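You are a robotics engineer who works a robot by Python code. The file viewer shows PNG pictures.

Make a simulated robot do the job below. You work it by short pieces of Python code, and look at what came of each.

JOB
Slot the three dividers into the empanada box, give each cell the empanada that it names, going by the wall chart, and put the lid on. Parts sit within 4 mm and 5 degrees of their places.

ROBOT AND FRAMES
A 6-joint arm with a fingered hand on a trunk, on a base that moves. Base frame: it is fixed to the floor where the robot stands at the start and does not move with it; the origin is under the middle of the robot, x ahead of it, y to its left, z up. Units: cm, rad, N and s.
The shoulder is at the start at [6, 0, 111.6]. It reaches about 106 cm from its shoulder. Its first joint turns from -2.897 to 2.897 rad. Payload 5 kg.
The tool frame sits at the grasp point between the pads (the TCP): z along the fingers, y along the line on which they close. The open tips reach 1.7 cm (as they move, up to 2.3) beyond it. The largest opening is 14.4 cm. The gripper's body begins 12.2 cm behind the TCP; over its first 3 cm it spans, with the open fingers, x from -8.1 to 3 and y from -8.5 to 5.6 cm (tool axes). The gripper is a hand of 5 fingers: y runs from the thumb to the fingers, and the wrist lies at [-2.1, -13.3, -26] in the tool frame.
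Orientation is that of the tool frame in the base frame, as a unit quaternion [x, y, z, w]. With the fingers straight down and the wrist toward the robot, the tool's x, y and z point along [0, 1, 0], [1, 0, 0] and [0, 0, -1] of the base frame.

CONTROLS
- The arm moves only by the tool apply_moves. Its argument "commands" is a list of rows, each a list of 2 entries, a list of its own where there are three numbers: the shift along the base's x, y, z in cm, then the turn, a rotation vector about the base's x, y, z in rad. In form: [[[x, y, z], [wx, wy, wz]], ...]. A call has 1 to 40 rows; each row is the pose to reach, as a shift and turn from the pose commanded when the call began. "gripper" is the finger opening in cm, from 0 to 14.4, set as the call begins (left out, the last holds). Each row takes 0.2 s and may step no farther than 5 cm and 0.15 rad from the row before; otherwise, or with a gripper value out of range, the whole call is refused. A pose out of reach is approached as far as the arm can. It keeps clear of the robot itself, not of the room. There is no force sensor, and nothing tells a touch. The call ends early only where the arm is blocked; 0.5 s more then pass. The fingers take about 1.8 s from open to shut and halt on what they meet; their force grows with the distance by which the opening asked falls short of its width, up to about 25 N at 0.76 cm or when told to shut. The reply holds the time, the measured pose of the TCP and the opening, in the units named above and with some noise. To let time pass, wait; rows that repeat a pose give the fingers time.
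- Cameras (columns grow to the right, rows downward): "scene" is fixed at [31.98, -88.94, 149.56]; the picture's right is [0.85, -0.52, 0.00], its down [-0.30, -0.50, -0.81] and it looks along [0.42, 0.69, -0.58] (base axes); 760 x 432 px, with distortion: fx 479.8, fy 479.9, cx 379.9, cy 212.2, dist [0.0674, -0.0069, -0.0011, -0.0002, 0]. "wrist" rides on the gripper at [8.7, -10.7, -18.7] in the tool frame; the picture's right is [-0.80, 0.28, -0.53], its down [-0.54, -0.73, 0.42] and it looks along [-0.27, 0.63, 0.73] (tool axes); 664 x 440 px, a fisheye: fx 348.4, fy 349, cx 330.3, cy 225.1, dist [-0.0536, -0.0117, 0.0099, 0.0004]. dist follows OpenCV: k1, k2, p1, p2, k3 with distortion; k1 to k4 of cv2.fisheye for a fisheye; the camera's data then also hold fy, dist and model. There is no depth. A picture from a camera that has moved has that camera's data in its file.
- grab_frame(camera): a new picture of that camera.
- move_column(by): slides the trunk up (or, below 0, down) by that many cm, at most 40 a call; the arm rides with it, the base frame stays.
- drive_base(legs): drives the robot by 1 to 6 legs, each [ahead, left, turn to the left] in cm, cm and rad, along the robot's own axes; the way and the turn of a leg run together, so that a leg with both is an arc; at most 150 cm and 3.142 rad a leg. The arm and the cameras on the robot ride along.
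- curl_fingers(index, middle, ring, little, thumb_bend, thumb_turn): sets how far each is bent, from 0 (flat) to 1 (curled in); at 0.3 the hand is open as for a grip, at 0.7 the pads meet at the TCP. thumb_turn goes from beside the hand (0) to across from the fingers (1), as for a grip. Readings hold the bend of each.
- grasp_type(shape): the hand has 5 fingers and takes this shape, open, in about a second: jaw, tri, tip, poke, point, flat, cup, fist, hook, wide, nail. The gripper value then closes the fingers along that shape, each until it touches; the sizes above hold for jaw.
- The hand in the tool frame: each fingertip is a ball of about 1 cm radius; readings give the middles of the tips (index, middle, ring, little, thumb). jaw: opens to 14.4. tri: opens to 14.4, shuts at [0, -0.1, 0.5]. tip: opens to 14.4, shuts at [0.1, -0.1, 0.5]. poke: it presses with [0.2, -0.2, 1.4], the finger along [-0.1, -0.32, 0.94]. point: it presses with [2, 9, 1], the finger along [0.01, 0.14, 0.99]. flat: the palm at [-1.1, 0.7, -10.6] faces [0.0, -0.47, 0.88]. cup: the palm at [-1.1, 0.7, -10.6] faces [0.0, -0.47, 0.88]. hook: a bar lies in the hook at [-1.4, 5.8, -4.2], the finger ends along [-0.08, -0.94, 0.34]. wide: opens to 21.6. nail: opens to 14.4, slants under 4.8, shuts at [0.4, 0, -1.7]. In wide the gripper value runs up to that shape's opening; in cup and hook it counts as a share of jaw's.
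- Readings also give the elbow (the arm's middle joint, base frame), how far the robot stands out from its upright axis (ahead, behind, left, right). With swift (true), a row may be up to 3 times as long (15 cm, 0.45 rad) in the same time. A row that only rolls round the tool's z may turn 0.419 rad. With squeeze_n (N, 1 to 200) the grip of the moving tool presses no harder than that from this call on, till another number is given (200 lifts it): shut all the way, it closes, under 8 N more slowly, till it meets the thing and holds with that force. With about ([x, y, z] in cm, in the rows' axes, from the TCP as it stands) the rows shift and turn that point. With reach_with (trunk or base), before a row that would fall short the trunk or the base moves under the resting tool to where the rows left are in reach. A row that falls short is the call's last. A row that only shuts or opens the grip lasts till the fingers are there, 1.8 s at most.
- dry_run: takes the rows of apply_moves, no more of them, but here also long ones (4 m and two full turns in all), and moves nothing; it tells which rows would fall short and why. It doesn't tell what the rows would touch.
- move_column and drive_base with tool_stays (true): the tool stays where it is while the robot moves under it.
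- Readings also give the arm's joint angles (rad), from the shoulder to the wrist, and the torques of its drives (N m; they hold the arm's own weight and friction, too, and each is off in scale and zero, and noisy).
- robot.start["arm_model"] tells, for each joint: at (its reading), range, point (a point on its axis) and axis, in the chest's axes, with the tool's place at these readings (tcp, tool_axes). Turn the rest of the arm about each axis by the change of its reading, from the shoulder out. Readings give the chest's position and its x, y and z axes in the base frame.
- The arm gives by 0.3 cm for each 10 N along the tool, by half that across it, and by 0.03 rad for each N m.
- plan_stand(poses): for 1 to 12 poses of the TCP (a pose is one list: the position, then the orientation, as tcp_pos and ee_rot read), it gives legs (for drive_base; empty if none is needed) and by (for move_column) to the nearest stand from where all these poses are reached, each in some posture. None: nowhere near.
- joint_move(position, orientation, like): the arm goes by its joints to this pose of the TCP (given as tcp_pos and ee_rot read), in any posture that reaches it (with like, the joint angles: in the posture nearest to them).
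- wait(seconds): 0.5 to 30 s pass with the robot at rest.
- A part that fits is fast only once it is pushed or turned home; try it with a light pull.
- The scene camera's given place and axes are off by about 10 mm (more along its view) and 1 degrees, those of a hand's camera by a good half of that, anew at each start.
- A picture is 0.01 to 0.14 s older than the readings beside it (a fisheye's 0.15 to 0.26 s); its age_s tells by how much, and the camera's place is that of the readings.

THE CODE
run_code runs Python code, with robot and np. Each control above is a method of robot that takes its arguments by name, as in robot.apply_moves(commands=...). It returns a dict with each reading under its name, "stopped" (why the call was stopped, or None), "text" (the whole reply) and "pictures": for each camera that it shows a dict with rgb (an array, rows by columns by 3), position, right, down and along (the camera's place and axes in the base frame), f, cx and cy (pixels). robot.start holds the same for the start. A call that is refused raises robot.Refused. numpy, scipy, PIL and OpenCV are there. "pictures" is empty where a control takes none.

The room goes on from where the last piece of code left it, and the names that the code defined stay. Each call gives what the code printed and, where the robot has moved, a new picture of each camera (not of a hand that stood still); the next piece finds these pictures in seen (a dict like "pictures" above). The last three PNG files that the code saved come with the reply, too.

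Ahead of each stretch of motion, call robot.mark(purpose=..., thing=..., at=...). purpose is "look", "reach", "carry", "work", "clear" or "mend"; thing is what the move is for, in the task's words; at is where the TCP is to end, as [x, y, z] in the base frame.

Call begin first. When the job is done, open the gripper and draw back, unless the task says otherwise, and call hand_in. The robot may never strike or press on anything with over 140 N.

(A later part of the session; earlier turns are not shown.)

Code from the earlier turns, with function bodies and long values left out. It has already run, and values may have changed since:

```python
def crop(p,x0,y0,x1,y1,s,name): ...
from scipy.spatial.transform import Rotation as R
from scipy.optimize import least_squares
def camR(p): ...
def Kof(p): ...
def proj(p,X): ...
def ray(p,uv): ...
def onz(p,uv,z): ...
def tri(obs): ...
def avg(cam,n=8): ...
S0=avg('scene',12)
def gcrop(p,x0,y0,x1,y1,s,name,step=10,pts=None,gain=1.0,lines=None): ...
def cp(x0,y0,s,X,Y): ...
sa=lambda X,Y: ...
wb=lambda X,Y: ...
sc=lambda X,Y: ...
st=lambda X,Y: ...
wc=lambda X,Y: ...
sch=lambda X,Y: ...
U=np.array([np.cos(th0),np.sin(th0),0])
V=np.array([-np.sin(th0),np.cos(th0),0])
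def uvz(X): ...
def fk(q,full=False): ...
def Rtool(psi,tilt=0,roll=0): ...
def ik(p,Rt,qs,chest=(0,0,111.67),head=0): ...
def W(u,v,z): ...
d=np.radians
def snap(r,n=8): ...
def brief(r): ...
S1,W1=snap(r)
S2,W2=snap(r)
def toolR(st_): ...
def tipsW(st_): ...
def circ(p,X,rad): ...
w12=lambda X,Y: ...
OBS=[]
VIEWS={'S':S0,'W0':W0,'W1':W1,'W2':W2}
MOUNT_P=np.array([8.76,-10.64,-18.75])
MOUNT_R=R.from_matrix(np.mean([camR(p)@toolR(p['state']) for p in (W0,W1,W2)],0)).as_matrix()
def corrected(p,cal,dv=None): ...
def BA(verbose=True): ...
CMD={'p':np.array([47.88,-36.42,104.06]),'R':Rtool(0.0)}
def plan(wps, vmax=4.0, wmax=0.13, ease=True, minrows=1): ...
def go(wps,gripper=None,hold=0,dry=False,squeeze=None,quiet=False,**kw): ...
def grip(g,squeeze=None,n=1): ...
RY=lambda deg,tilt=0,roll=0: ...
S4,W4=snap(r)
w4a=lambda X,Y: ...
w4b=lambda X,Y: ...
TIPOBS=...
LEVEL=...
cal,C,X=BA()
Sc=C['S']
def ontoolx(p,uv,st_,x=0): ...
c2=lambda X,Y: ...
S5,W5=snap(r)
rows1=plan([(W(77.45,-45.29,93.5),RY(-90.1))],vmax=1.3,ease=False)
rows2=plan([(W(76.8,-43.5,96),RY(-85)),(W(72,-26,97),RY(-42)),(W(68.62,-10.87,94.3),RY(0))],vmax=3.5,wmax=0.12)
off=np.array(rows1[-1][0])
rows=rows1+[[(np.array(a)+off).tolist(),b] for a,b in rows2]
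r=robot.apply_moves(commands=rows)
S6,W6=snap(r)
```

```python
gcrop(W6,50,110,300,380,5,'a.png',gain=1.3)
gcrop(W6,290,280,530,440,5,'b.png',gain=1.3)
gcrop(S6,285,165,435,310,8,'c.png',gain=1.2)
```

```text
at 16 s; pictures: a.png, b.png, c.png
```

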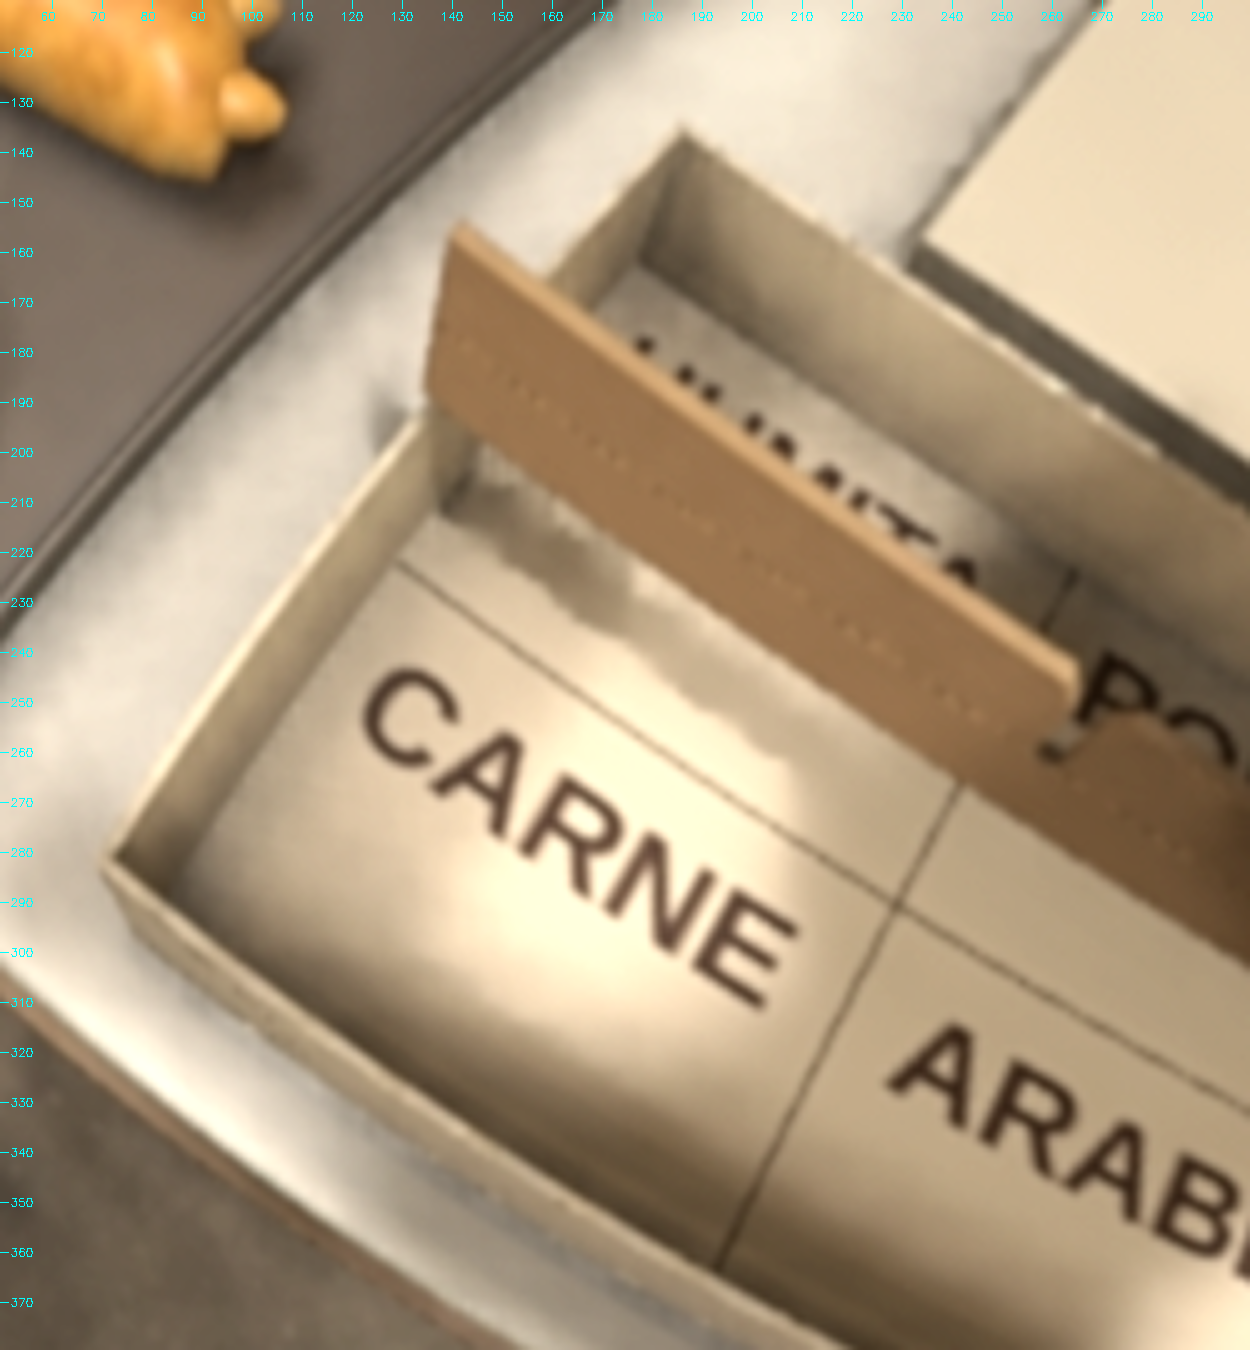

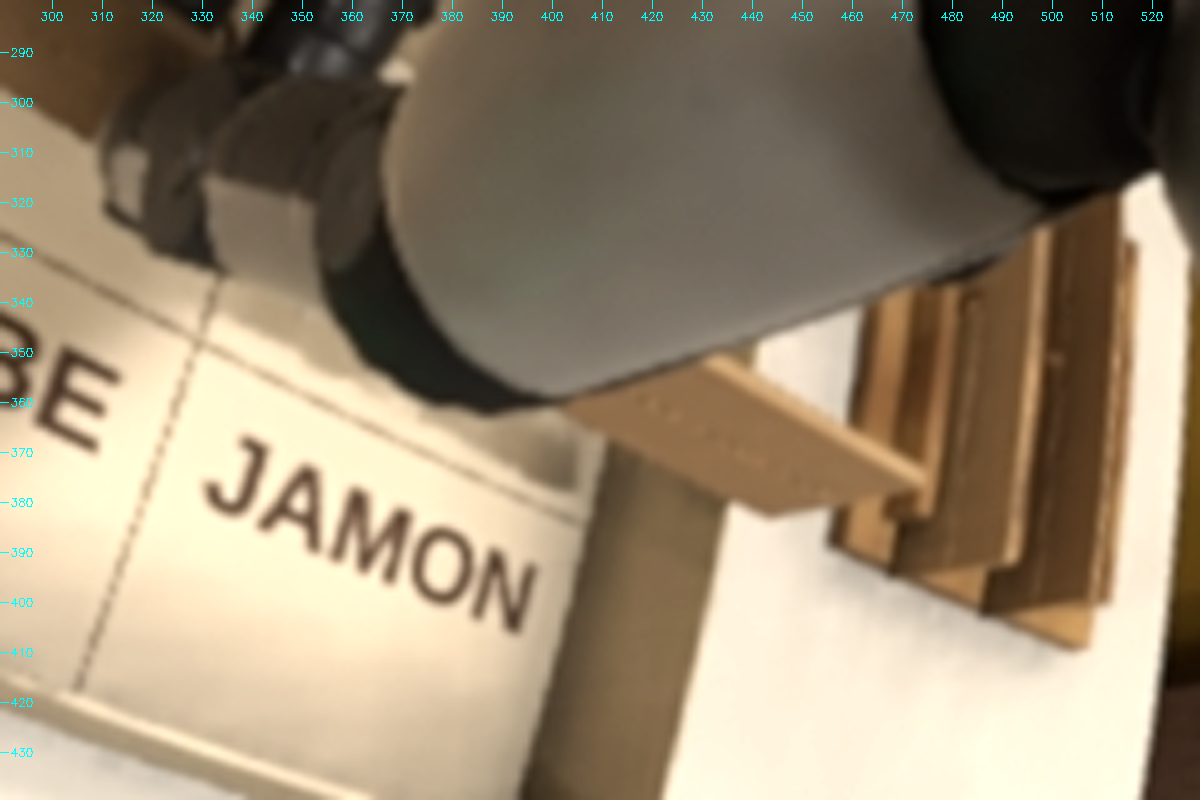

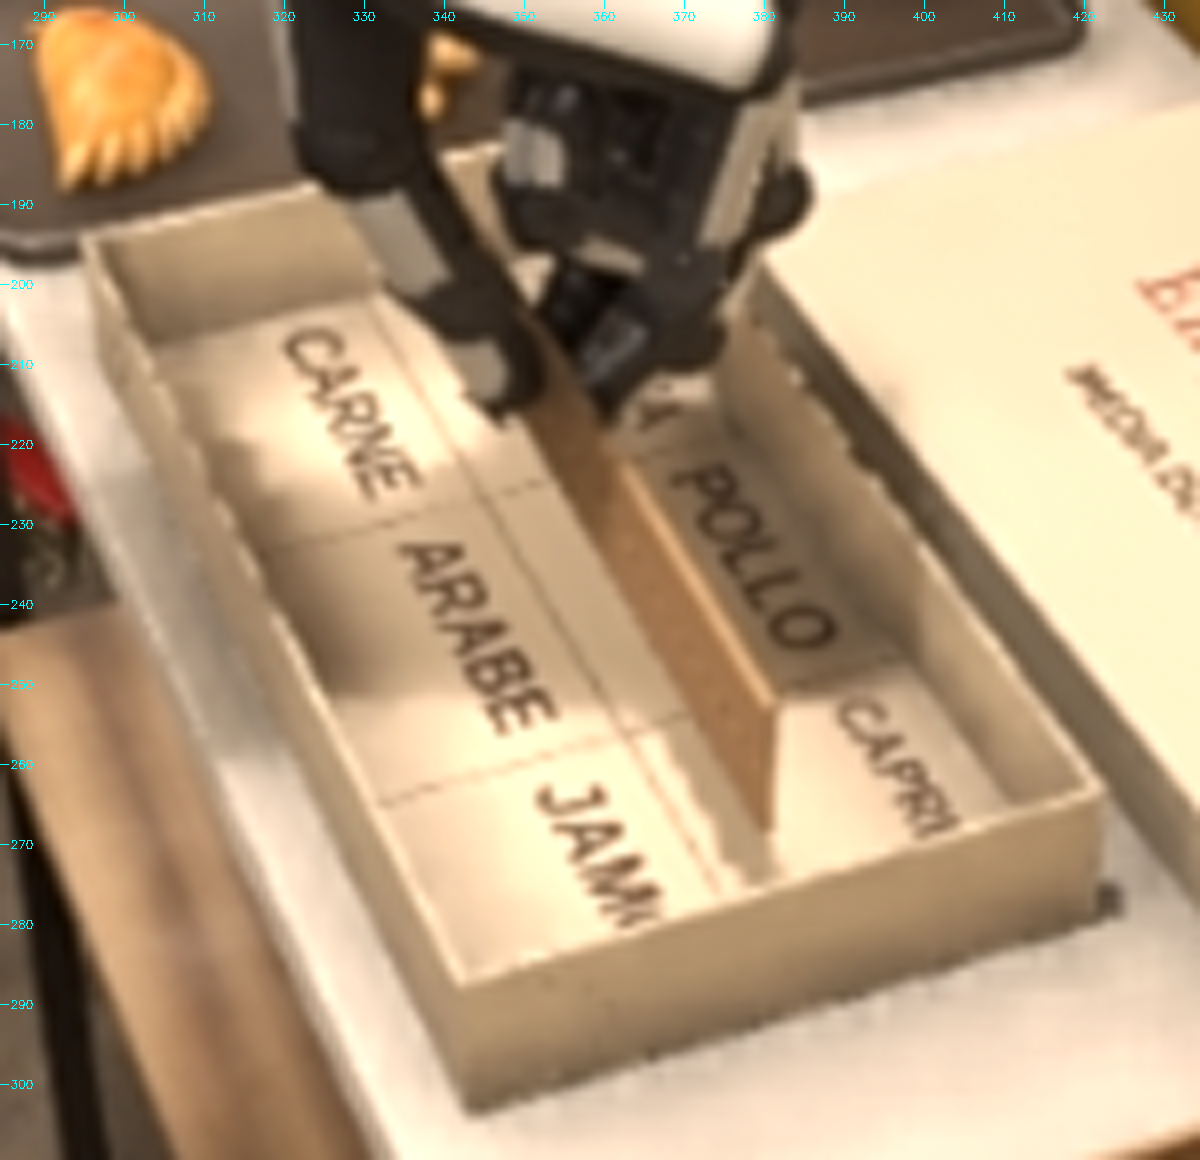

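```python
from scipy.ndimage import map_coordinates,gaussian_filter
def gray(p):
    if '_g' not in p: p['_g']=gaussian_filter(((p['rgb']/255.)**2.2).mean(2),0.5)
    return p['_g']
def edge_meas(p,cam,P0,P1,kind,rng=((0.05,0.95),),sr=2.5,sp=4):
    g=gray(p);out=[];P0=np.array(P0);P1=np.array(P1)
    for t0,t1 in rng:
        a=proj(cam,[P0+(P1-P0)*t0,P0+(P1-P0)*t1]);n=max(2,int(np.linalg.norm(a[1]-a[0])/sp))
        for t in np.linspace(t0,t1,n):
            c,c2=proj(cam,[P0+(P1-P0)*t,P0+(P1-P0)*(t+1e-3)]);tn=(c2-c)/np.linalg.norm(c2-c);nn=np.array([-tn[1],tn[0]])
            if not(4<c[0]<g.shape[1]-5 and 4<c[1]<g.shape[0]-5): continue
            s=np.arange(-sr-1.5,sr+1.51,0.1)
            pr=np.mean([map_coordinates(g,[c[1]+s*nn[1]+k*tn[1],c[0]+s*nn[0]+k*tn[0]],order=3,mode='nearest',prefilter=False) for k in(-1.5,-.5,.5,1.5)],0)
            pr=pr**(1/2.2)
            if kind=='step': sc_=np.abs(np.gradient(pr))
            elif kind=='dark': sc_=np.gradient(np.gradient(pr))
            elif kind=='bright': sc_=-np.gradient(np.gradient(pr))
            m=np.abs(s)<=sr;i=np.argmax(np.where(m,sc_,-9))
            if abs(s[i])>sr-0.15: continue
            out.append(c+s[i]*nn)
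    return np.array(out).reshape(-1,2)
def line_res(cam,P0,P1,camrays):
    n=np.cross(P0-cam['position'],P1-cam['position']);n/=np.linalg.norm(n)
    return cam['f']*(camrays@(camR(cam)@n))
def frame(u,v,z,yaw,rx=0,ry=0):
    Rm=np.c_[U,V,[0,0,1]]@R.from_euler('ZYX',[yaw,ry,rx]).as_matrix();o=W(u,v,z)
    return lambda a,b,c:o+Rm@np.array([a,b,c])
PAR={'bu':68.65,'bv':-10.85,'byaw':0.0,'zt':86.05,'fl':0.2,'bh':4.0,'ba':7.5,'bb':15.1,'bt':0.2,'cl':5.1,
'L':30.2,'H':3.45,'T':0.3,'Lru':77.45,'Lrv':-45.29,'Lrz':86.85,'Lryaw':0.,
'Lhu':68.6,'Lhv':-10.9,'Lhz':91.3,'Lhyaw':0.,'Lhrx':0.,'Lhry':0.}
def boxF(P): return frame(P['bu'],P['bv'],P['zt'],P['byaw'])
def boxedge(name):
    def e(P):
        F=boxF(P);a,b,t,h,f,c=P['ba'],P['bb'],P['bt'],P['bh'],P['fl'],P['cl']
        if name=='mid': return F(0,b,f),F(0,-b,f)
        if name=='c1': return F(-a,c,f),F(a,c,f)
        if name=='c2': return F(-a,-c,f),F(a,-c,f)
        side,lev=name.split('_')
        o={'fl':0,'in':0,'rim':t/2,'out':t,'bot':t}[lev];z={'fl':f,'bot':0}.get(lev,h);A=a+o;B=b+o
        return {'N':(F(-A,B,z),F(-A,-B,z)),'F':(F(A,B,z),F(A,-B,z)),'L':(F(-A,B,z),F(A,B,z)),'R':(F(-A,-B,z),F(A,-B,z))}[side]
    return e
def plateedge(Ff,Lk,name):
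    # plate frame: a across (thickness), b along, c up from the bottom
    def e(P):
        F=Ff(P);l=P[Lk]/2;t=P['T']/2;h=P['H'];k,s=name.split('_');s={'m':-t,'p':t,'c':0}[s]
        return {'top':(F(s,l,h),F(s,-l,h)),'bot':(F(s,l,0),F(s,-l,0)),'e+':(F(s,l,0),F(s,l,h)),'e-':(F(s,-l,0),F(s,-l,h)),'t+':(F(-t,l,h),F(t,l,h)),'t-':(F(-t,-l,h),F(t,-l,h))}[k]
    return e
LrF=lambda P:frame(P['Lru'],P['Lrv'],P['Lrz'],P['Lryaw']-np.pi/2)
LhF=lambda P:frame(P['Lhu'],P['Lhv'],P['Lhz'],P['Lhyaw'],P['Lhrx'],P['Lhry'])
def seg(cam,e,P): a,b=e(P);return proj(cam,a+np.outer(np.linspace(0,1,30),b-a))
VIEWS['W6']=W6;VIEWS['W5']=W5
w6a=lambda X,Y:cp(50,110,5,X,Y);w6b=lambda X,Y:cp(290,280,5,X,Y);s6c=lambda X,Y:cp(285,165,8,X,Y);w5a=lambda X,Y:cp(60,120,3.5,X,Y)
for k,q in {'bFL':w6a(684,127),'bNL':w6a(107,864),'cross1':w6a(897,906),'lNL':w6a(921,238),'cross2':w6b(201,345),'rack':w6b(832,546)}.items(): OBS.append(('W6',k,q,0.8))
for k,q in {'s2tF':w5a(503,600),'s2tN':w5a(1200,968),'s1tF':w5a(358,857),'rackF':w5a(325,968)}.items(): OBS.append(('W5',k,q,0.9))
OBS+=[('W6','hT-',w6b(925,480),.7),('S','hT-',s6c(774,704),.5),('W6','hB-',w6b(772,517),.7),('S','hB-',s6c(766,838),.5)]
cal,C,X=BA();Sc=C['S']
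```

```text
cost 44.875513358115825 cal [-0.78  0.34  0.98] [0.0068, 0.004, 0.001] [-0.03  0.26  0.49] [-0.0011, 0.0082, 0.0045]
W0 [-0.09  0.07  0.02] [0.001, 0.0007, 0.0016]
W1 [ 0.03  0.02 -0.01] [0.0001, -0.0008, -0.0004]
W2 [-0.02 -0.01  0.01] [0.0011, -0.0002, 0.0001]
W4 [ 0.04 -0.03 -0.05] [-0.0003, -0.0009, -0.0003]
W6 [ 0.   -0.06  0.02] [-0.0033, 0.0006, 0.001]
W5 [ 0.03  0.   -0.02] [0.0002, -0.0003, 0.0003]
LtF [ 85.3  -57.9   90.29] [ 92.61 -45.3   90.29] []
LtN [ 55.28 -53.54  90.29] [ 62.28 -45.22  90.29] []
bFL [76.18 -6.28 89.98] [76.31  4.52 89.98] []
bFR [ 71.8  -36.5   89.98] [ 76.23 -26.02  89.98] []
bNL [61.   -4.09 89.99] [60.97  4.54 89.99] []
bNLb [61.05 -3.92 86.  ] [60.99  4.73 86.  ] [('W2', [-0.0, -1.0])]
bNR [ 56.71 -34.43  89.97] [ 60.99 -26.1   89.97] [('S', [0.2, -0.8]), ('W0', [0.8, 0.1]), ('W1', [-1.1, -0.3])]
bNRb [ 56.66 -34.42  86.  ] [ 60.95 -26.09  86.  ] []
cap [76.69 17.89 88.28] [73.4  28.52 88.28] []
chartBL [ 95.5  -15.45  92.95] [96.72 -1.84 92.95] []
chartBR [ 89.   -60.97  92.96] [ 96.71 -47.82  92.96] []
chartTR [ 89.09 -60.88 123.  ] [ 96.78 -47.72 123.  ] []
cross1 [ 67.02 -15.23  86.45] [68.5  -5.63 86.45] [('S', [-0.9, -0.6])]
cross2 [ 65.52 -25.34  86.37] [ 68.44 -15.85  86.37] [('S', [-0.9, -1.0]), ('W0', [0.6, -1.6])]
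hB- [ 63.73 -35.21  91.37] [ 68.05 -25.88  91.37] []
hT- [ 63.91 -35.11  95.  ] [ 68.22 -25.76  95.  ] []
jam [81.7   4.32 88.14] [80.27 15.78 88.14] []
lFL [ 93.72 -12.77  88.75] [94.59  0.56 88.75] []
lFR [ 89.54 -44.24  88.75] [ 94.88 -31.18  88.75] []
lNL [ 77.44 -10.95  88.73] [78.21  0.07 88.73] [('W6', [-0.1, 1.5])]
lNR [ 73.51 -42.13  88.73] [ 78.71 -31.35  88.73] []
lNRb [ 73.63 -42.17  86.  ] [ 78.84 -31.37  86.  ] []
longNb [ 55.28 -53.62  86.8 ] [ 62.28 -45.3   86.8 ] []
rack [ 65.02 -43.88  86.18] [ 70.55 -34.28  86.18] []
rackF [ 78.73 -45.84  86.19] [ 84.41 -34.29  86.19] [('W1', [-0.5, 0.9]), ('W4', [-0.6, -0.8])]
s1tF [ 79.   -47.75  90.28] [ 84.94 -36.14  90.28] []
s2tF [ 78.24 -52.31  90.29] [ 84.83 -40.76  90.29] [('W4', [1.4, -1.2])]
s2tN [ 63.66 -50.17  90.3 ] [ 70.09 -40.7   90.3 ] []
tFL [101.37  23.92  86.  ] [96.99 37.97 86.  ] []
tFR [ 88.19 -66.76  85.99] [ 96.72 -53.66  85.99] []
tNL [63.84 29.04 86.  ] [59.11 37.74 86.  ] []
at 16 s; pictures: none, as the robot has not moved
```

```python
PAR.update({'bu':68.6,'bv':-10.75,'zt':86.0,'fl':0.3,'Lhu':68.35,'Lhv':-10.75,'Lhz':91.45,'Lhyaw':d(-0.3),'Lrv':-45.26,'Lrz':86.82})
PICS={'S0':('S',S0),'S6':('S',S6),'W4':('W4',W4),'W6':('W6',W6),'W2':('W2',W2),'W1':('W1',W1)}
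A=((0.05,0.95),)
ED=[]
def add(pic,e,kind,rng=A,sr=2.0,sig=0.35): ED.append(dict(pic=pic,e=e,kind=kind,rng=rng,sr=sr,sig=sig))
be=boxedge
add('S0',be('mid'),'dark',((0.03,0.8),),1.5);add('S0',be('c1'),'dark',((0.1,0.9),),1.5);add('S0',be('c2'),'dark',((0.1,0.9),),1.5)
add('S0',be('R_rim'),'bright',A,1.5);add('S0',be('R_bot'),'step',A,1.5,0.6);add('S0',be('L_out'),'step',((0.05,0.45),),1.5,0.6);add('S0',be('N_rim'),'bright',A,1.5);add('S0',be('F_rim'),'bright',((0.3,0.95),),1.5,0.6)
add('W6',be('mid'),'dark',((0.02,0.42),(0.55,0.97)),3);add('W6',be('c1'),'dark',((0.08,0.6),),3);add('W6',be('c2'),'dark',((0.08,0.55),),3)
add('W6',be('L_fl'),'step',((0.1,0.5),),3,0.6);add('W6',be('L_in'),'step',((0.03,0.25),(0.82,0.97)),2.5,0.5);add('W6',be('R_fl'),'step',((0.15,0.6),),3);add('W6',be('R_in'),'step',((0.15,0.42),),3)
add('W6',be('F_fl'),'step',((0.02,0.25),),3,0.6);add('W6',be('F_in'),'step',((0.01,0.15),),2.5,0.6);add('W6',be('N_in'),'step',((0.02,0.4),),2.5)
add('W2',be('N_rim'),'bright',A,1.5,0.6);add('W2',be('L_rim'),'bright',A,1.5,0.6)
pr_=lambda n:plateedge(LrF,'L',n);ph_=lambda n:plateedge(LhF,'L',n)
# rack frame: b along +u, a along -v
add('S0',pr_('top_m'),'step',((0.02,0.25),(0.78,0.98)),1.2,0.6);add('S0',pr_('bot_p'),'step',((0.02,0.25),(0.78,0.98)),1.5);add('S0',pr_('e+_p'),'step',((0.15,0.85),),1.5);add('S0',pr_('e-_m'),'step',((0.15,0.85),),1.5)
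add('W4',pr_('top_m'),'step',((0.02,0.17),(0.9,0.98)),2);add('W4',pr_('top_p'),'step',((0.02,0.17),(0.9,0.96)),2,0.6);add('W4',pr_('e+_m'),'step',((0.15,0.85),),2);add('W4',pr_('e-_m'),'step',((0.15,0.85),),2);add('W4',pr_('bot_m'),'step',((0.9,0.98),),2)
add('W6',ph_('top_m'),'step',((0.02,0.28),(0.85,0.98)),2.5);add('W6',ph_('top_p'),'step',((0.1,0.28),(0.88,0.98)),2);add('W6',ph_('bot_m'),'step',((0.05,0.42),(0.82,0.98)),2.5);add('W6',ph_('e+_m'),'step',((0.1,0.9),),2.5);add('W6',ph_('e-_m'),'step',((0.3,0.9),),2.5)
add('S6',ph_('bot_m'),'step',((0.6,0.97),),2);add('S6',ph_('top_c'),'bright',((0.72,0.97),),1.5);add('S6',ph_('e-_p'),'step',((0.15,0.85),),2)
def overlay(pic,x0,y0,x1,y1,s,name,gain=1.3,extra=[]):
    v,p=PICS[pic];cam=C[v]
    pts=[q for e in ED if e['pic']==pic and 'm' in e for q in e['m']]
    gcrop(p,x0,y0,x1,y1,s,name,gain=gain,pts=pts,lines=[seg(cam,e['e'],PAR) for e in ED if e['pic']==pic]+[seg(cam,e,PAR) for e in extra])
DV={}
def remeasure(eds):
    for e in eds:
        v,p=PICS[e['pic']];a,b=e['e'](PAR);e['m']=edge_meas(p,C[v],a,b,e['kind'],e['rng'],e['sr'])
        e['rays']=ray(VIEWS[v],e['m'])@camR(VIEWS[v]).T if len(e['m']) else np.zeros((0,3))
remeasure(ED)
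overlay('W6',50,110,300,380,5,'a.png');overlay('W6',290,280,530,440,5,'b.png');overlay('S0',285,165,580,400,4.5,'c.png',1.0)
```

```text
at 16 s; pictures: a.png, b.png, c.png
```

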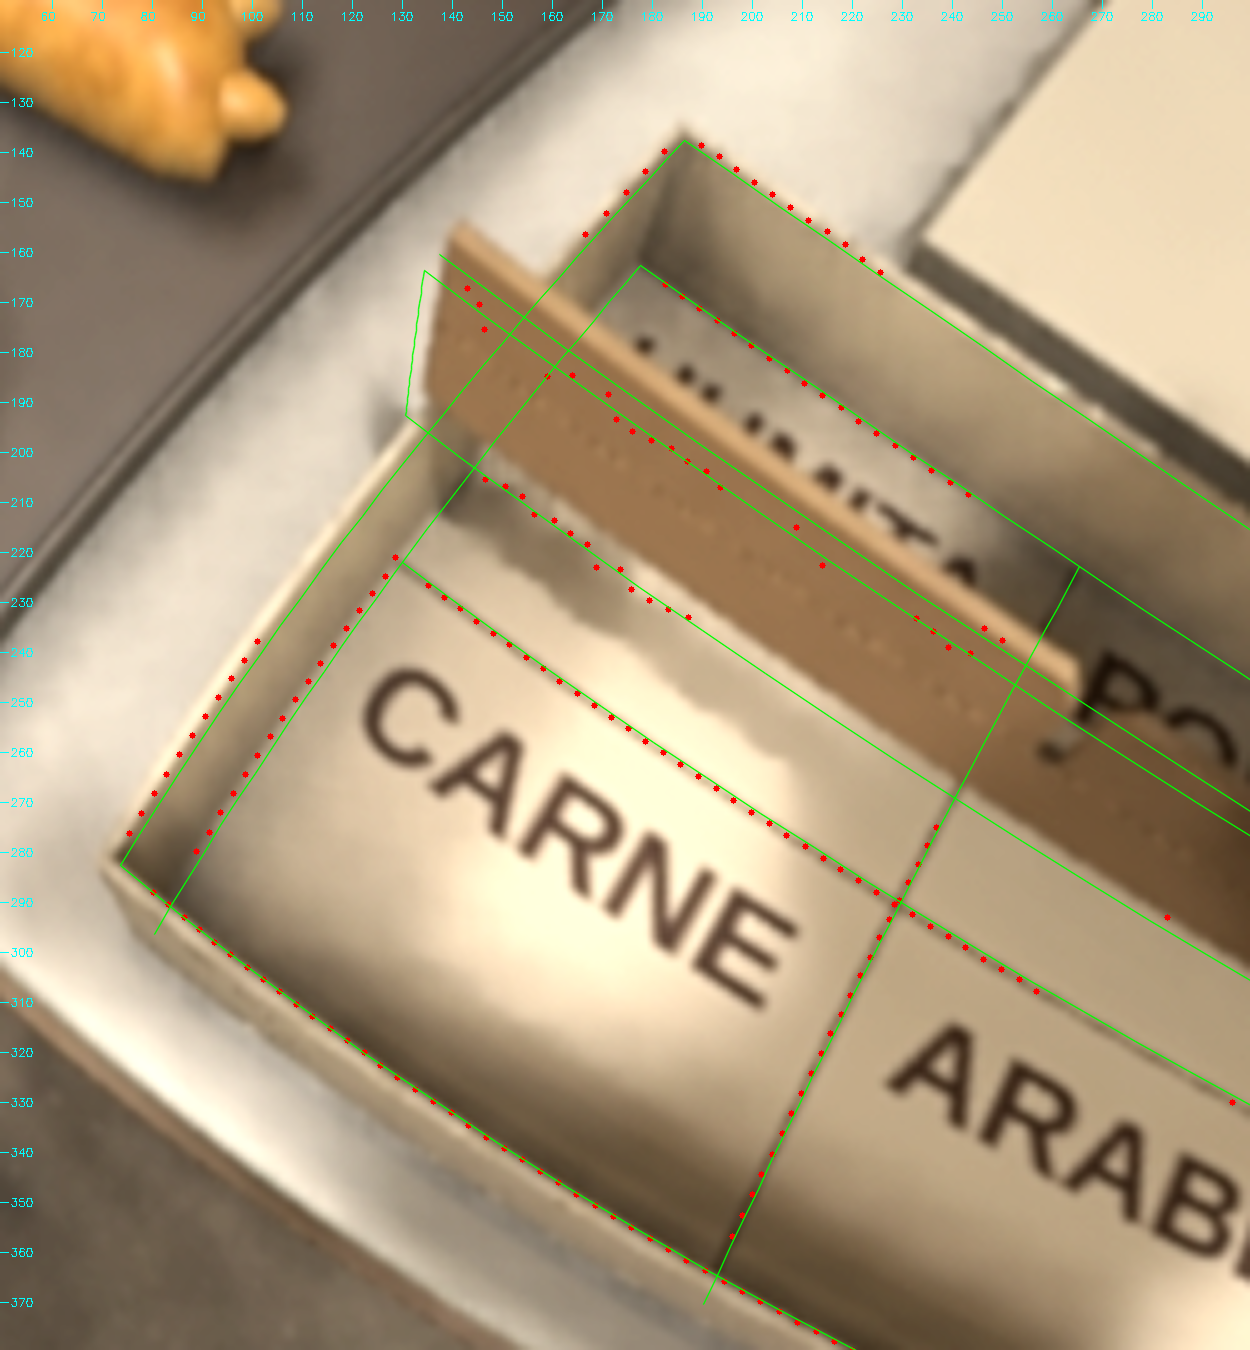

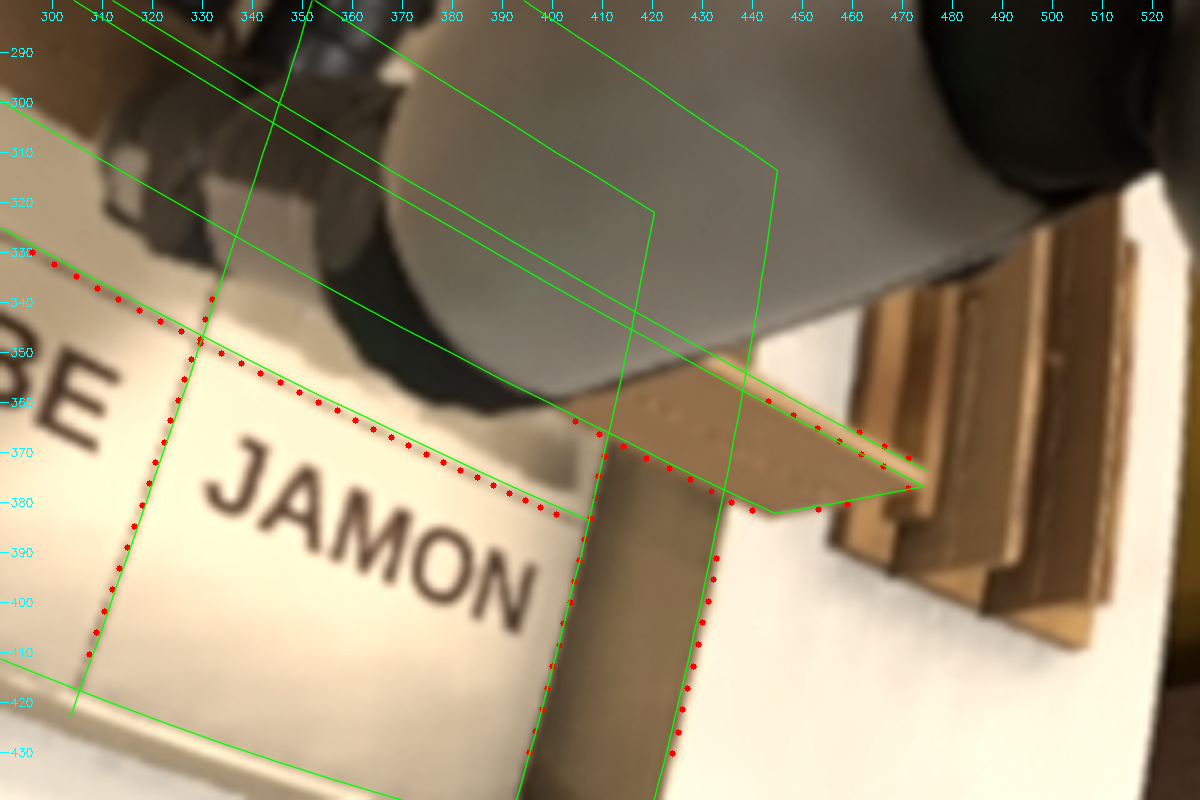

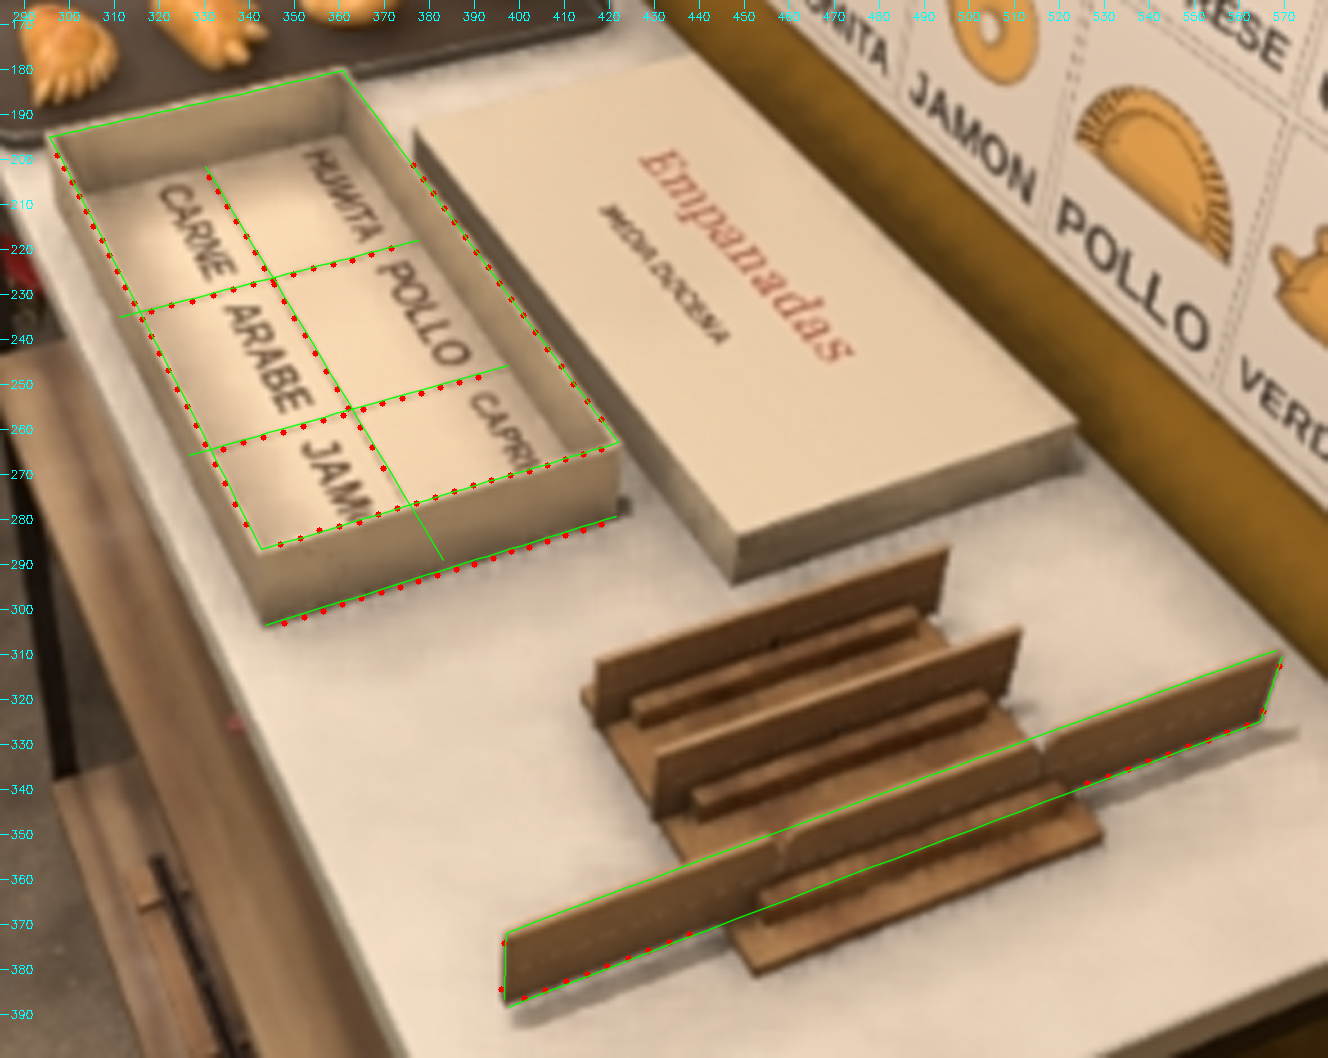

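```python
def fitpts(keys,items):
    def f(x):
        P=dict(PAR);P.update(zip(keys,x));return np.concatenate([proj(cam,fn(P))[0]-uv for cam,fn,uv in items])
    s=least_squares(f,[PAR[k] for k in keys]);PAR.update(zip(keys,s.x));print(dict(zip(keys,np.round(s.x,4))),s.fun.round(1))
lh=lambda a,b,c:(lambda P:LhF(P)(a*P['T']/2,b*P['L']/2,c*P['H']))
fitpts(['Lhu','Lhv','Lhz','Lhyaw','Lhrx','Lhry'],[(C['W6'],lh(-1,1,1),w6a(450,238)),(C['W6'],lh(-1,1,0),w6a(424,392)),(C['W6'],lh(-1,-1,1),w6b(922,487)),(C['W6'],lh(-1,-1,0),w6b(772,517)),(Sc,lh(0,-1,1),s6c(774,704)),(Sc,lh(0,-1,0),s6c(766,838))])
def BA2(keys,eds,verbose=True):
    global cal,C,X
    names=sorted({o[1] for o in OBS if sum(q[1]==o[1] for q in OBS)>1}); wv=[v for v in VIEWS if v!='S']
    obs=[o for o in OBS if o[1] in names]
    X0=[tri([(C.get(o[0],VIEWS[o[0]]),o[2]) for o in obs if o[1]==n])[0] for n in names]
    nk=len(keys)
    def unpack(x):
        P=dict(PAR);P.update(zip(keys,x[:nk]));x=x[nk:]
        cal=x[:12];dv={v:x[12+6*i:18+6*i] for i,v in enumerate(wv)};dv['S']=None
        X=dict(zip(names,x[12+6*len(wv):].reshape(-1,3)));return P,cal,dv,X
    byv={v:[o for o in obs if o[0]==v] for v in VIEWS}
    def f(x):
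        P,cal,dv,X=unpack(x);C={v:corrected(VIEWS[v],cal,dv[v]) for v in VIEWS};r=[]
        for v,oo in byv.items():
            if oo: r.append(((proj(C[v],[X[o[1]] for o in oo])-np.array([o[2] for o in oo]))/np.array([o[3] for o in oo])[:,None]).ravel())
        for v,st_,i,uv,s_ in TIPOBS:
            if v=='S': r.append((proj(C[v],tipsW(st_)[i])[0]-uv)/s_)
            else:
                p=VIEWS[v];Rt=camR(p).T@MOUNT_R;T=p['position']+Rt@(np.array(st_['fingertips'][i])-MOUNT_P)
                r.append((proj(corrected(p,cal),T)[0]-uv)/s_)
        r.append(cal/np.array([.6,.6,1,.012,.012,.012,.35,.35,.5,.007,.007,.007]))
        for v in wv: r.append(dv[v]/(np.array([.5,.5,.08,.002,.002,.008]) if v=='W0' else np.array([.08,.08,.08,.0025,.0025,.0025])))
        for grp in LEVEL:
            z=np.array([X[n][2] for n in grp if n in X]); 
            if len(z): r.append((z-z.mean())/0.03)
        r.append([(X['tFR'][2]-P['zt'])/0.03])
        for k in keys:
            if k in PRI: r.append([(P[k]-PRI[k][0])/PRI[k][1]])
        for e in eds:
            n=len(e['rays'])
            if n: a,b=e['e'](P);r.append(line_res(C[PICS[e['pic']][0]],a,b,e['rays'])/e['sig']/np.sqrt(max(1,n/4)))
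        return np.concatenate(r)
    x0=np.r_[[PAR[k] for k in keys],cal,np.concatenate([DV.get(v,np.zeros(6)) for v in wv]),np.ravel(X0)]
    s=least_squares(f,x0,loss='soft_l1',f_scale=1.5,x_scale='jac',max_nfev=15);P,cal,dv,X=unpack(s.x);PAR.update(P);DV.update({v:dv[v] for v in wv})
    C={v:corrected(VIEWS[v],cal,dv[v]) for v in VIEWS}
    cov=np.linalg.pinv(s.jac.T@s.jac)
    if verbose:
        print('cost',s.cost,'cal',np.round(cal[:3],2),np.round(cal[3:6],4).tolist(),np.round(cal[6:9],2),np.round(cal[9:],4).tolist())
        for v in wv: print(v,dv[v][:3],np.round(dv[v][3:],4).tolist())
        print('; '.join(f"{k}={PAR[k]:.3f}±{np.sqrt(cov[i,i]):.3f}" for i,k in enumerate(keys)))
        print([ (e['pic'],len(e['rays']),round(float(np.median(line_res(C[PICS[e['pic']][0]],*e['e'](PAR),e['rays']))),2)) for e in eds if len(e['rays'])])
PRI={'bt':(0.2,0.05),'T':(0.3,0.08),'fl':(0.25,0.15)}
OBS=[o for o in OBS if o[1] not in('hT-','hB-','cross1','cross2')]
import time;t=time.time()
for it in range(2):
    remeasure(ED);BA2(list(PAR),ED,it==1)
print(time.time()-t);Sc=C['S']
overlay('W6',50,110,300,380,5,'a.png');overlay('W6',290,280,530,440,5,'b.png');overlay('S6',285,165,435,310,8,'c.png',1.0)
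```

```text
{'Lhu': np.float64(68.5393), 'Lhv': np.float64(-10.6961), 'Lhz': np.float64(91.4035), 'Lhyaw': np.float64(-0.0274), 'Lhrx': np.float64(-0.0041), 'Lhry': np.float64(0.0339)} [ 0.1  0.2 -0.1 -0.2 -0.1 -0.3  0.   0.4 -0.1  0.7  0.3 -0.9]
cost 64.70127682440537 cal [-0.76  0.31  0.98] [0.0073, 0.004, 0.0015] [-0.06  0.24  0.43] [-0.0004, 0.0071, 0.0056]
W0 [-0.08  0.09  0.02] [0.0014, 0.0008, 0.0014]
W1 [ 0.03  0.02 -0.02] [0.0005, -0.001, -0.0003]
W2 [-0.03 -0.01 -0.  ] [0.0013, -0.0005, 0.0001]
W4 [ 0.05 -0.03 -0.05] [-0.0006, -0.0, -0.0004]
W6 [ 0.   -0.05  0.04] [-0.0043, 0.0013, 0.0014]
W5 [ 0.02 -0.01 -0.01] [0.0002, -0.0003, 0.0005]
bu=68.529±0.106; bv=-10.770±0.091; byaw=-0.002±0.004; zt=85.975±0.122; fl=0.215±0.064; bh=4.158±0.065; ba=7.520±0.032; bb=15.248±0.051; bt=0.206±0.040; cl=5.130±0.020; L=30.232±0.103; H=3.555±0.065; T=0.324±0.016; Lru=77.504±0.080; Lrv=-45.195±0.085; Lrz=86.832±0.123; Lryaw=-0.002±0.004; Lhu=68.519±0.114; Lhv=-10.651±0.100; Lhz=91.376±0.161; Lhyaw=-0.027±0.006; Lhrx=-0.006±0.008; Lhry=0.030±0.011
[('S0', 18, 0.04), ('S0', 13, 0.09), ('S0', 14, 0.16), ('S0', 18, -0.16), ('S0', 18, -0.02), ('S0', 6, -0.72), ('S0', 23, 0.01), ('S0', 17, 0.03), ('W6', 65, 0.11), ('W6', 22, -0.03), ('W6', 18, -0.04), ('W6', 17, -0.17), ('W6', 16, 0.27), ('W6', 15, 0.26), ('W6', 10, -0.15), ('W6', 18, -0.19), ('W6', 11, 0.0), ('W6', 44, 0.02), ('W2', 54, -0.25), ('W2', 20, -0.07), ('S0', 1, -0.09), ('S0', 18, 0.06), ('S0', 2, -0.07), ('S0', 2, -0.18), ('W4', 18, -0.01), ('W4', 16, -0.06), ('W4', 3, -0.0), ('W4', 4, -0.03), ('W4', 4, -0.05), ('W6', 37, -0.03), ('W6', 25, -0.08), ('W6', 49, 0.03), ('W6', 6, 0.01), ('W6', 4, -0.03), ('S6', 10, -0.02), ('S6', 7, -0.02), ('S6', 2, -0.03)]
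29.229575872421265
at 16 s; pictures: a.png, b.png, c.png
```

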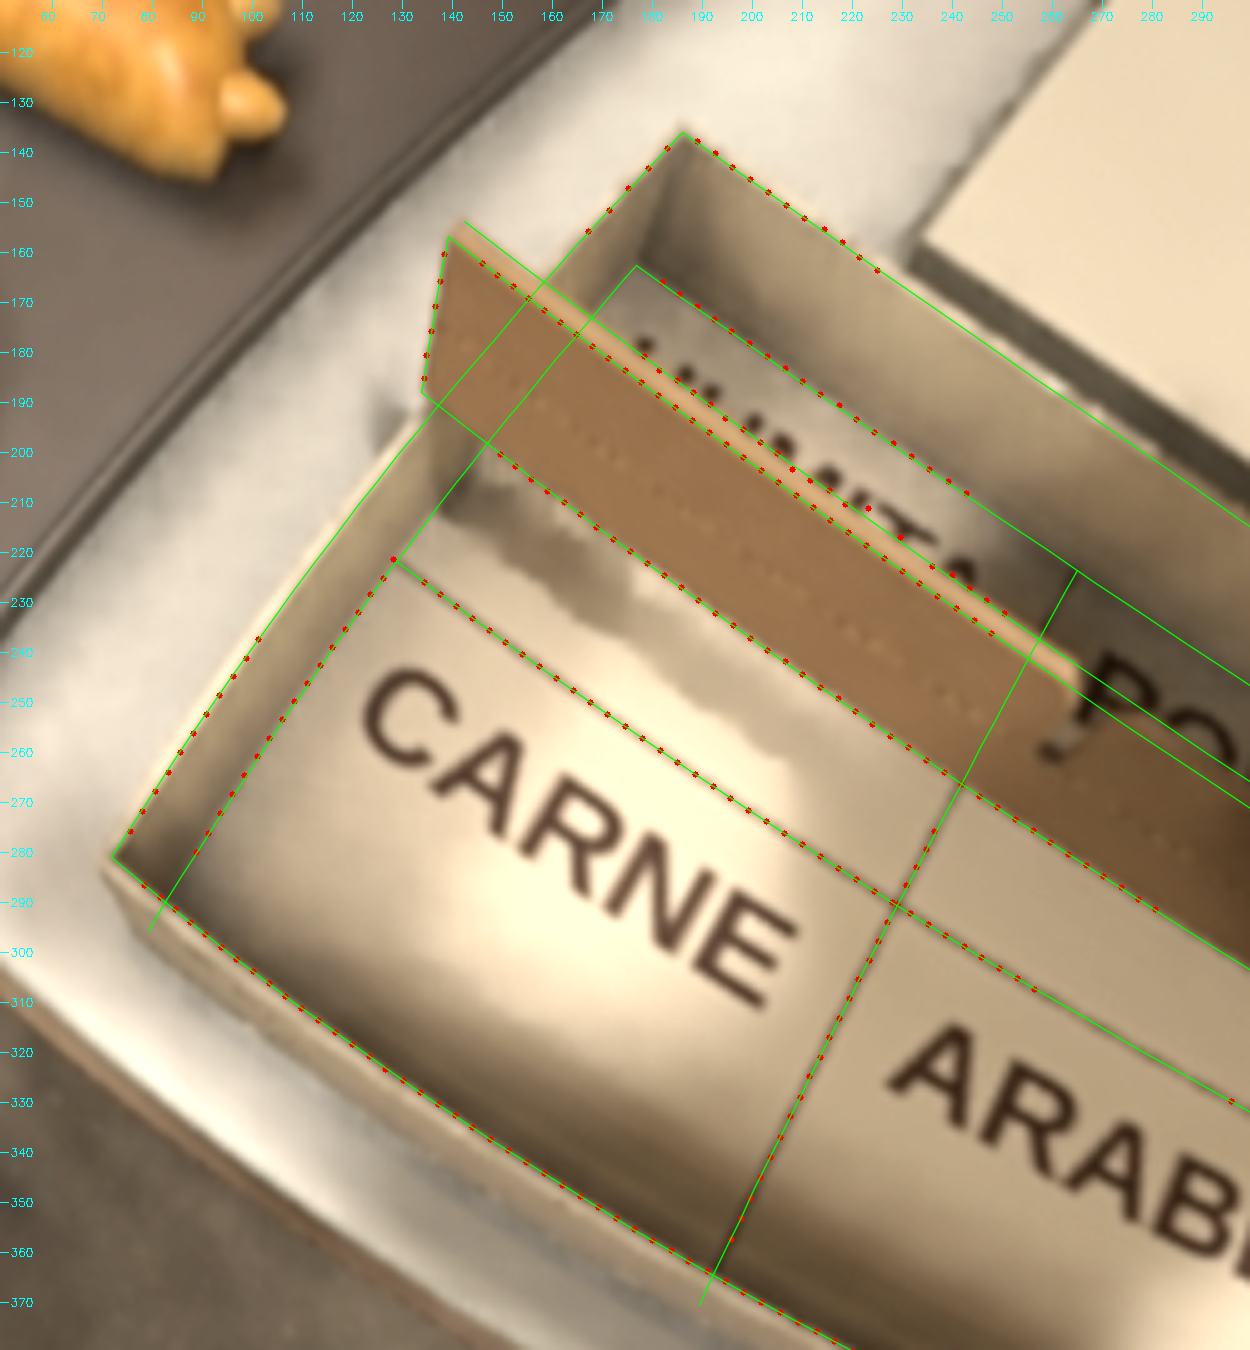

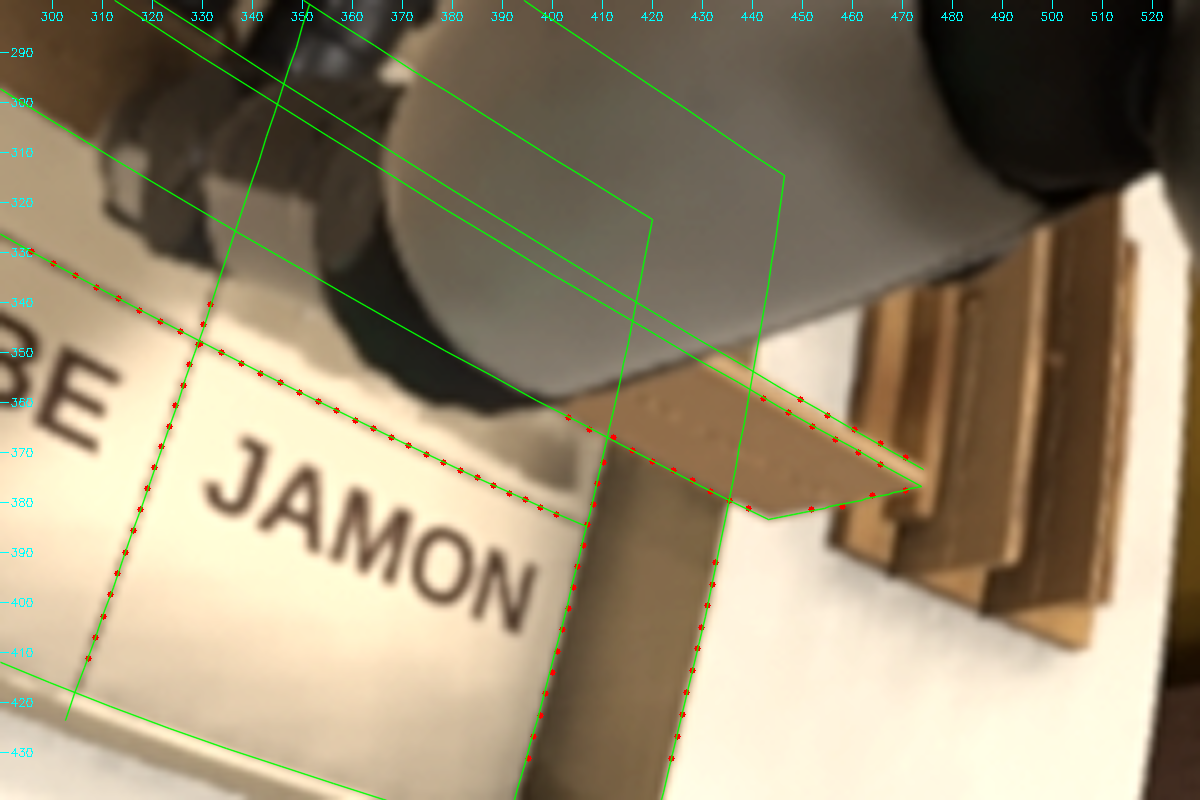

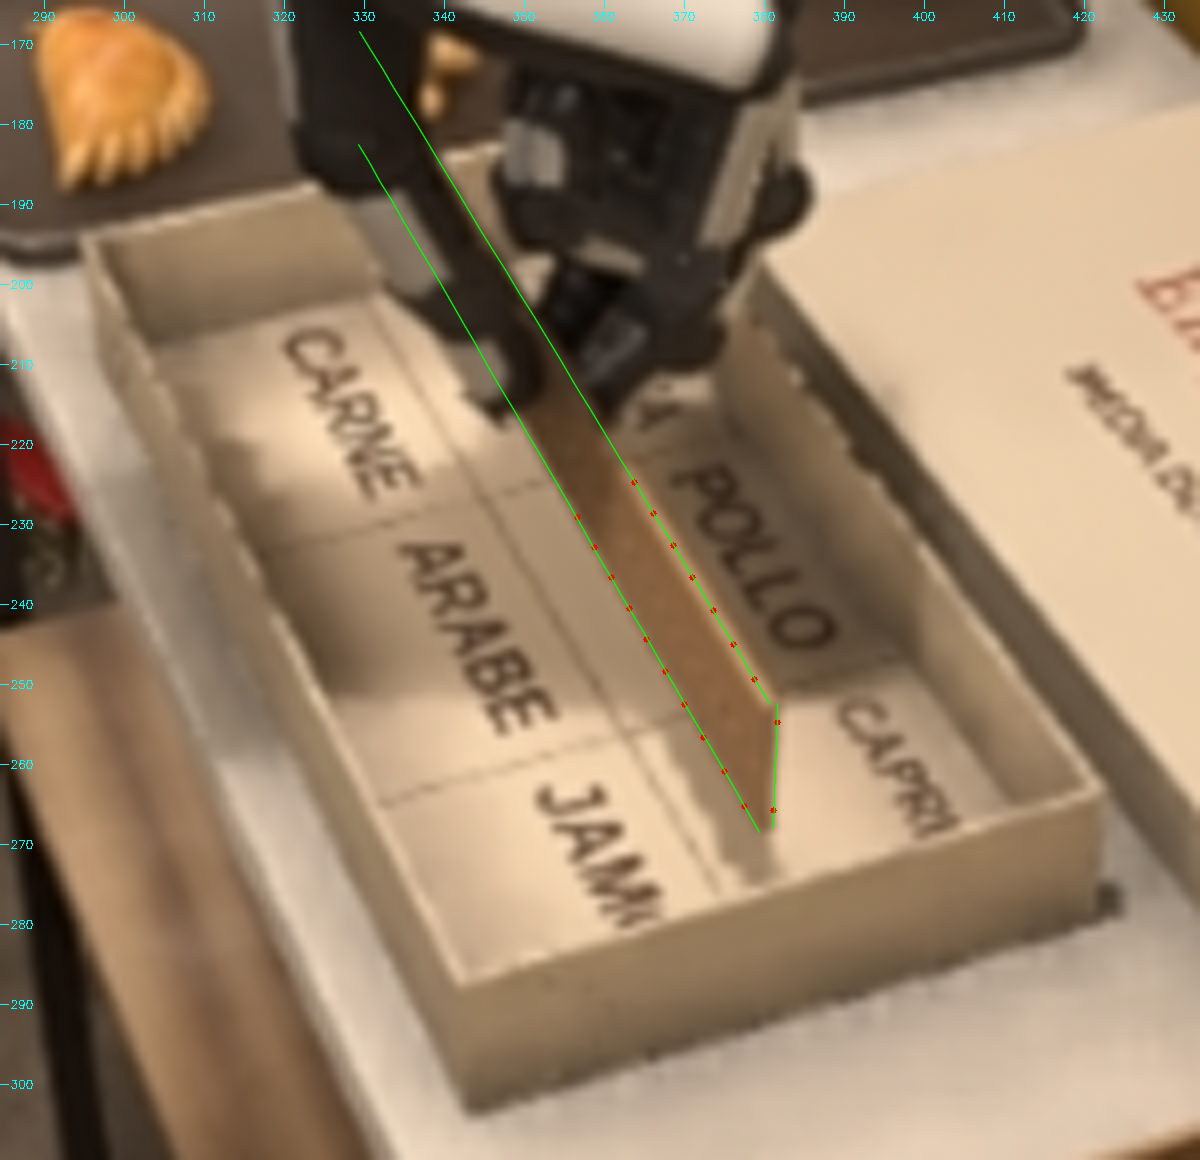

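```python
def FR(F):
    o=F(0,0,0);return o,np.c_[F(1,0,0)-o,F(0,1,0)-o,F(0,0,1)-o]
def retarget(Fnow,Fgoal):
    o0,R0=FR(Fnow);o1,R1=FR(Fgoal);D=R1@R0.T
    return (o1+D@(CMD['p']-o0),D@CMD['R'])
ZF=PAR['zt']+PAR['fl'];ZR=PAR['zt']+PAR['bh']
goal=lambda z:frame(PAR['bu'],PAR['bv'],z,PAR['byaw'])
g=retarget(LhF(PAR),goal(ZR+0.25));print(uvz(g[0]))
r=go([g],vmax=0.6,wmax=0.02)
S7,W7=snap(r)
def quickfit(keys,eds,view,its=2,verbose=True,pri={}):
    C[view]=corrected(VIEWS[view],cal);dv=np.zeros(6)
    for it in range(its):
        remeasure(eds)
        def f(x):
            P=dict(PAR);P.update(zip(keys,x[6:]));cw=corrected(VIEWS[view],cal,x[:6]);r=[x[:6]/np.array([.08,.08,.08,.003,.003,.003])]
            for k in keys:
                if k in pri: r.append([(P[k]-pri[k][0])/pri[k][1]])
            for e in eds:
                n=len(e['rays']);v=PICS[e['pic']][0]
                if n: a,b=e['e'](P);r.append(line_res(cw if v==view else C[v],a,b,e['rays'])/e['sig']/np.sqrt(max(1,n/4)))
            return np.concatenate(r)
        s=least_squares(f,np.r_[dv,[PAR[k] for k in keys]],loss='soft_l1',f_scale=1.5,x_scale='jac');dv=s.x[:6];PAR.update(zip(keys,s.x[6:]));C[view]=corrected(VIEWS[view],cal,dv)
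    cov=np.linalg.pinv(s.jac.T@s.jac);DV[view]=dv
    if verbose:
        print('cost',round(s.cost,1),'dv',dv[:3],np.round(dv[3:],4).tolist());print('; '.join(f"{k}={PAR[k]:.3f}±{np.sqrt(cov[6+i,6+i]):.3f}" for i,k in enumerate(keys)))
        print([ (e['pic'],len(e['rays']),round(float(np.median(line_res(C[PICS[e['pic']][0]],*e['e'](PAR),e['rays']))),2)) for e in eds if len(e['rays'])])
ED_ALL=ED;PAR6=dict(PAR)
VIEWS['W7']=W7;PICS['W7']=('W7',W7);PICS['S7']=('S',S7)
PAR.update(Lhu=PAR['bu'],Lhv=PAR['bv'],Lhz=ZR+0.25,Lhyaw=PAR['byaw'],Lhrx=0,Lhry=0)
ED=[dict(e,pic={'W6':'W7','S6':'S7'}[e['pic']]) for e in ED_ALL if e['pic'] in('W6','S6')]
quickfit(['Lhu','Lhv','Lhz','Lhyaw','Lhrx','Lhry'],ED,'W7')
overlay('W7',50,110,300,380,5,'a.png');overlay('W7',290,280,530,440,5,'b.png');overlay('S7',285,165,435,310,8,'c.png',1.0)
```

```text
[[ 68.55 -11.    93.31]]
{'stopped': None, 'time_s': 18.1, 'tcp_pos': [66.24, -20.36, 93.22], 'ee_rot': [0.748, 0.664, 0.01, 0.007], 'gripper_width': 0.09, 'joint angles': [0.529, -0.136, 0.0, 2.154, 0.335, 0.641, -0.925], 'robot x, y, heading': [13.13, -2.12, -0.005], 'chest position': [13.52, -1.98, 97.54]}
tips [[1.24, 0.99, 0.49], [-1.28, 0.88, 0.51], [-3.61, -0.63, -9.28], [-5.24, -0.73, -9.98], [-0.03, -0.9, 0.38]] [0.7, 0.7, 1.0, 1.0, 0.71, 1.0]
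uvz [ 68.45 -10.82  93.22] err [-0.07  0.19 -0.09] [0.001, 0.0065, -0.0022] 4 rows
cost 15.9 dv [0.02 0.07 0.18] [0.0007, -0.0017, -0.0003]
Lhu=68.517±0.044; Lhv=-10.741±0.052; Lhz=90.409±0.086; Lhyaw=-0.003±0.004; Lhrx=0.006±0.006; Lhry=0.002±0.006
[('W7', 67, 0.09), ('W7', 23, -0.03), ('W7', 19, -0.08), ('W7', 17, -0.22), ('W7', 16, 0.29), ('W7', 14, 0.17), ('W7', 10, -0.1), ('W7', 18, -0.25), ('W7', 11, -0.02), ('W7', 46, 0.04), ('W7', 37, 0.02), ('W7', 27, -0.01), ('W7', 48, -0.01), ('W7', 6, 0.04), ('W7', 3, -0.33), ('S7', 10, 0.06), ('S7', 7, 0.07), ('S7', 2, -0.06)]
at 18 s; pictures: scene, wrist, a.png, b.png, c.png
```

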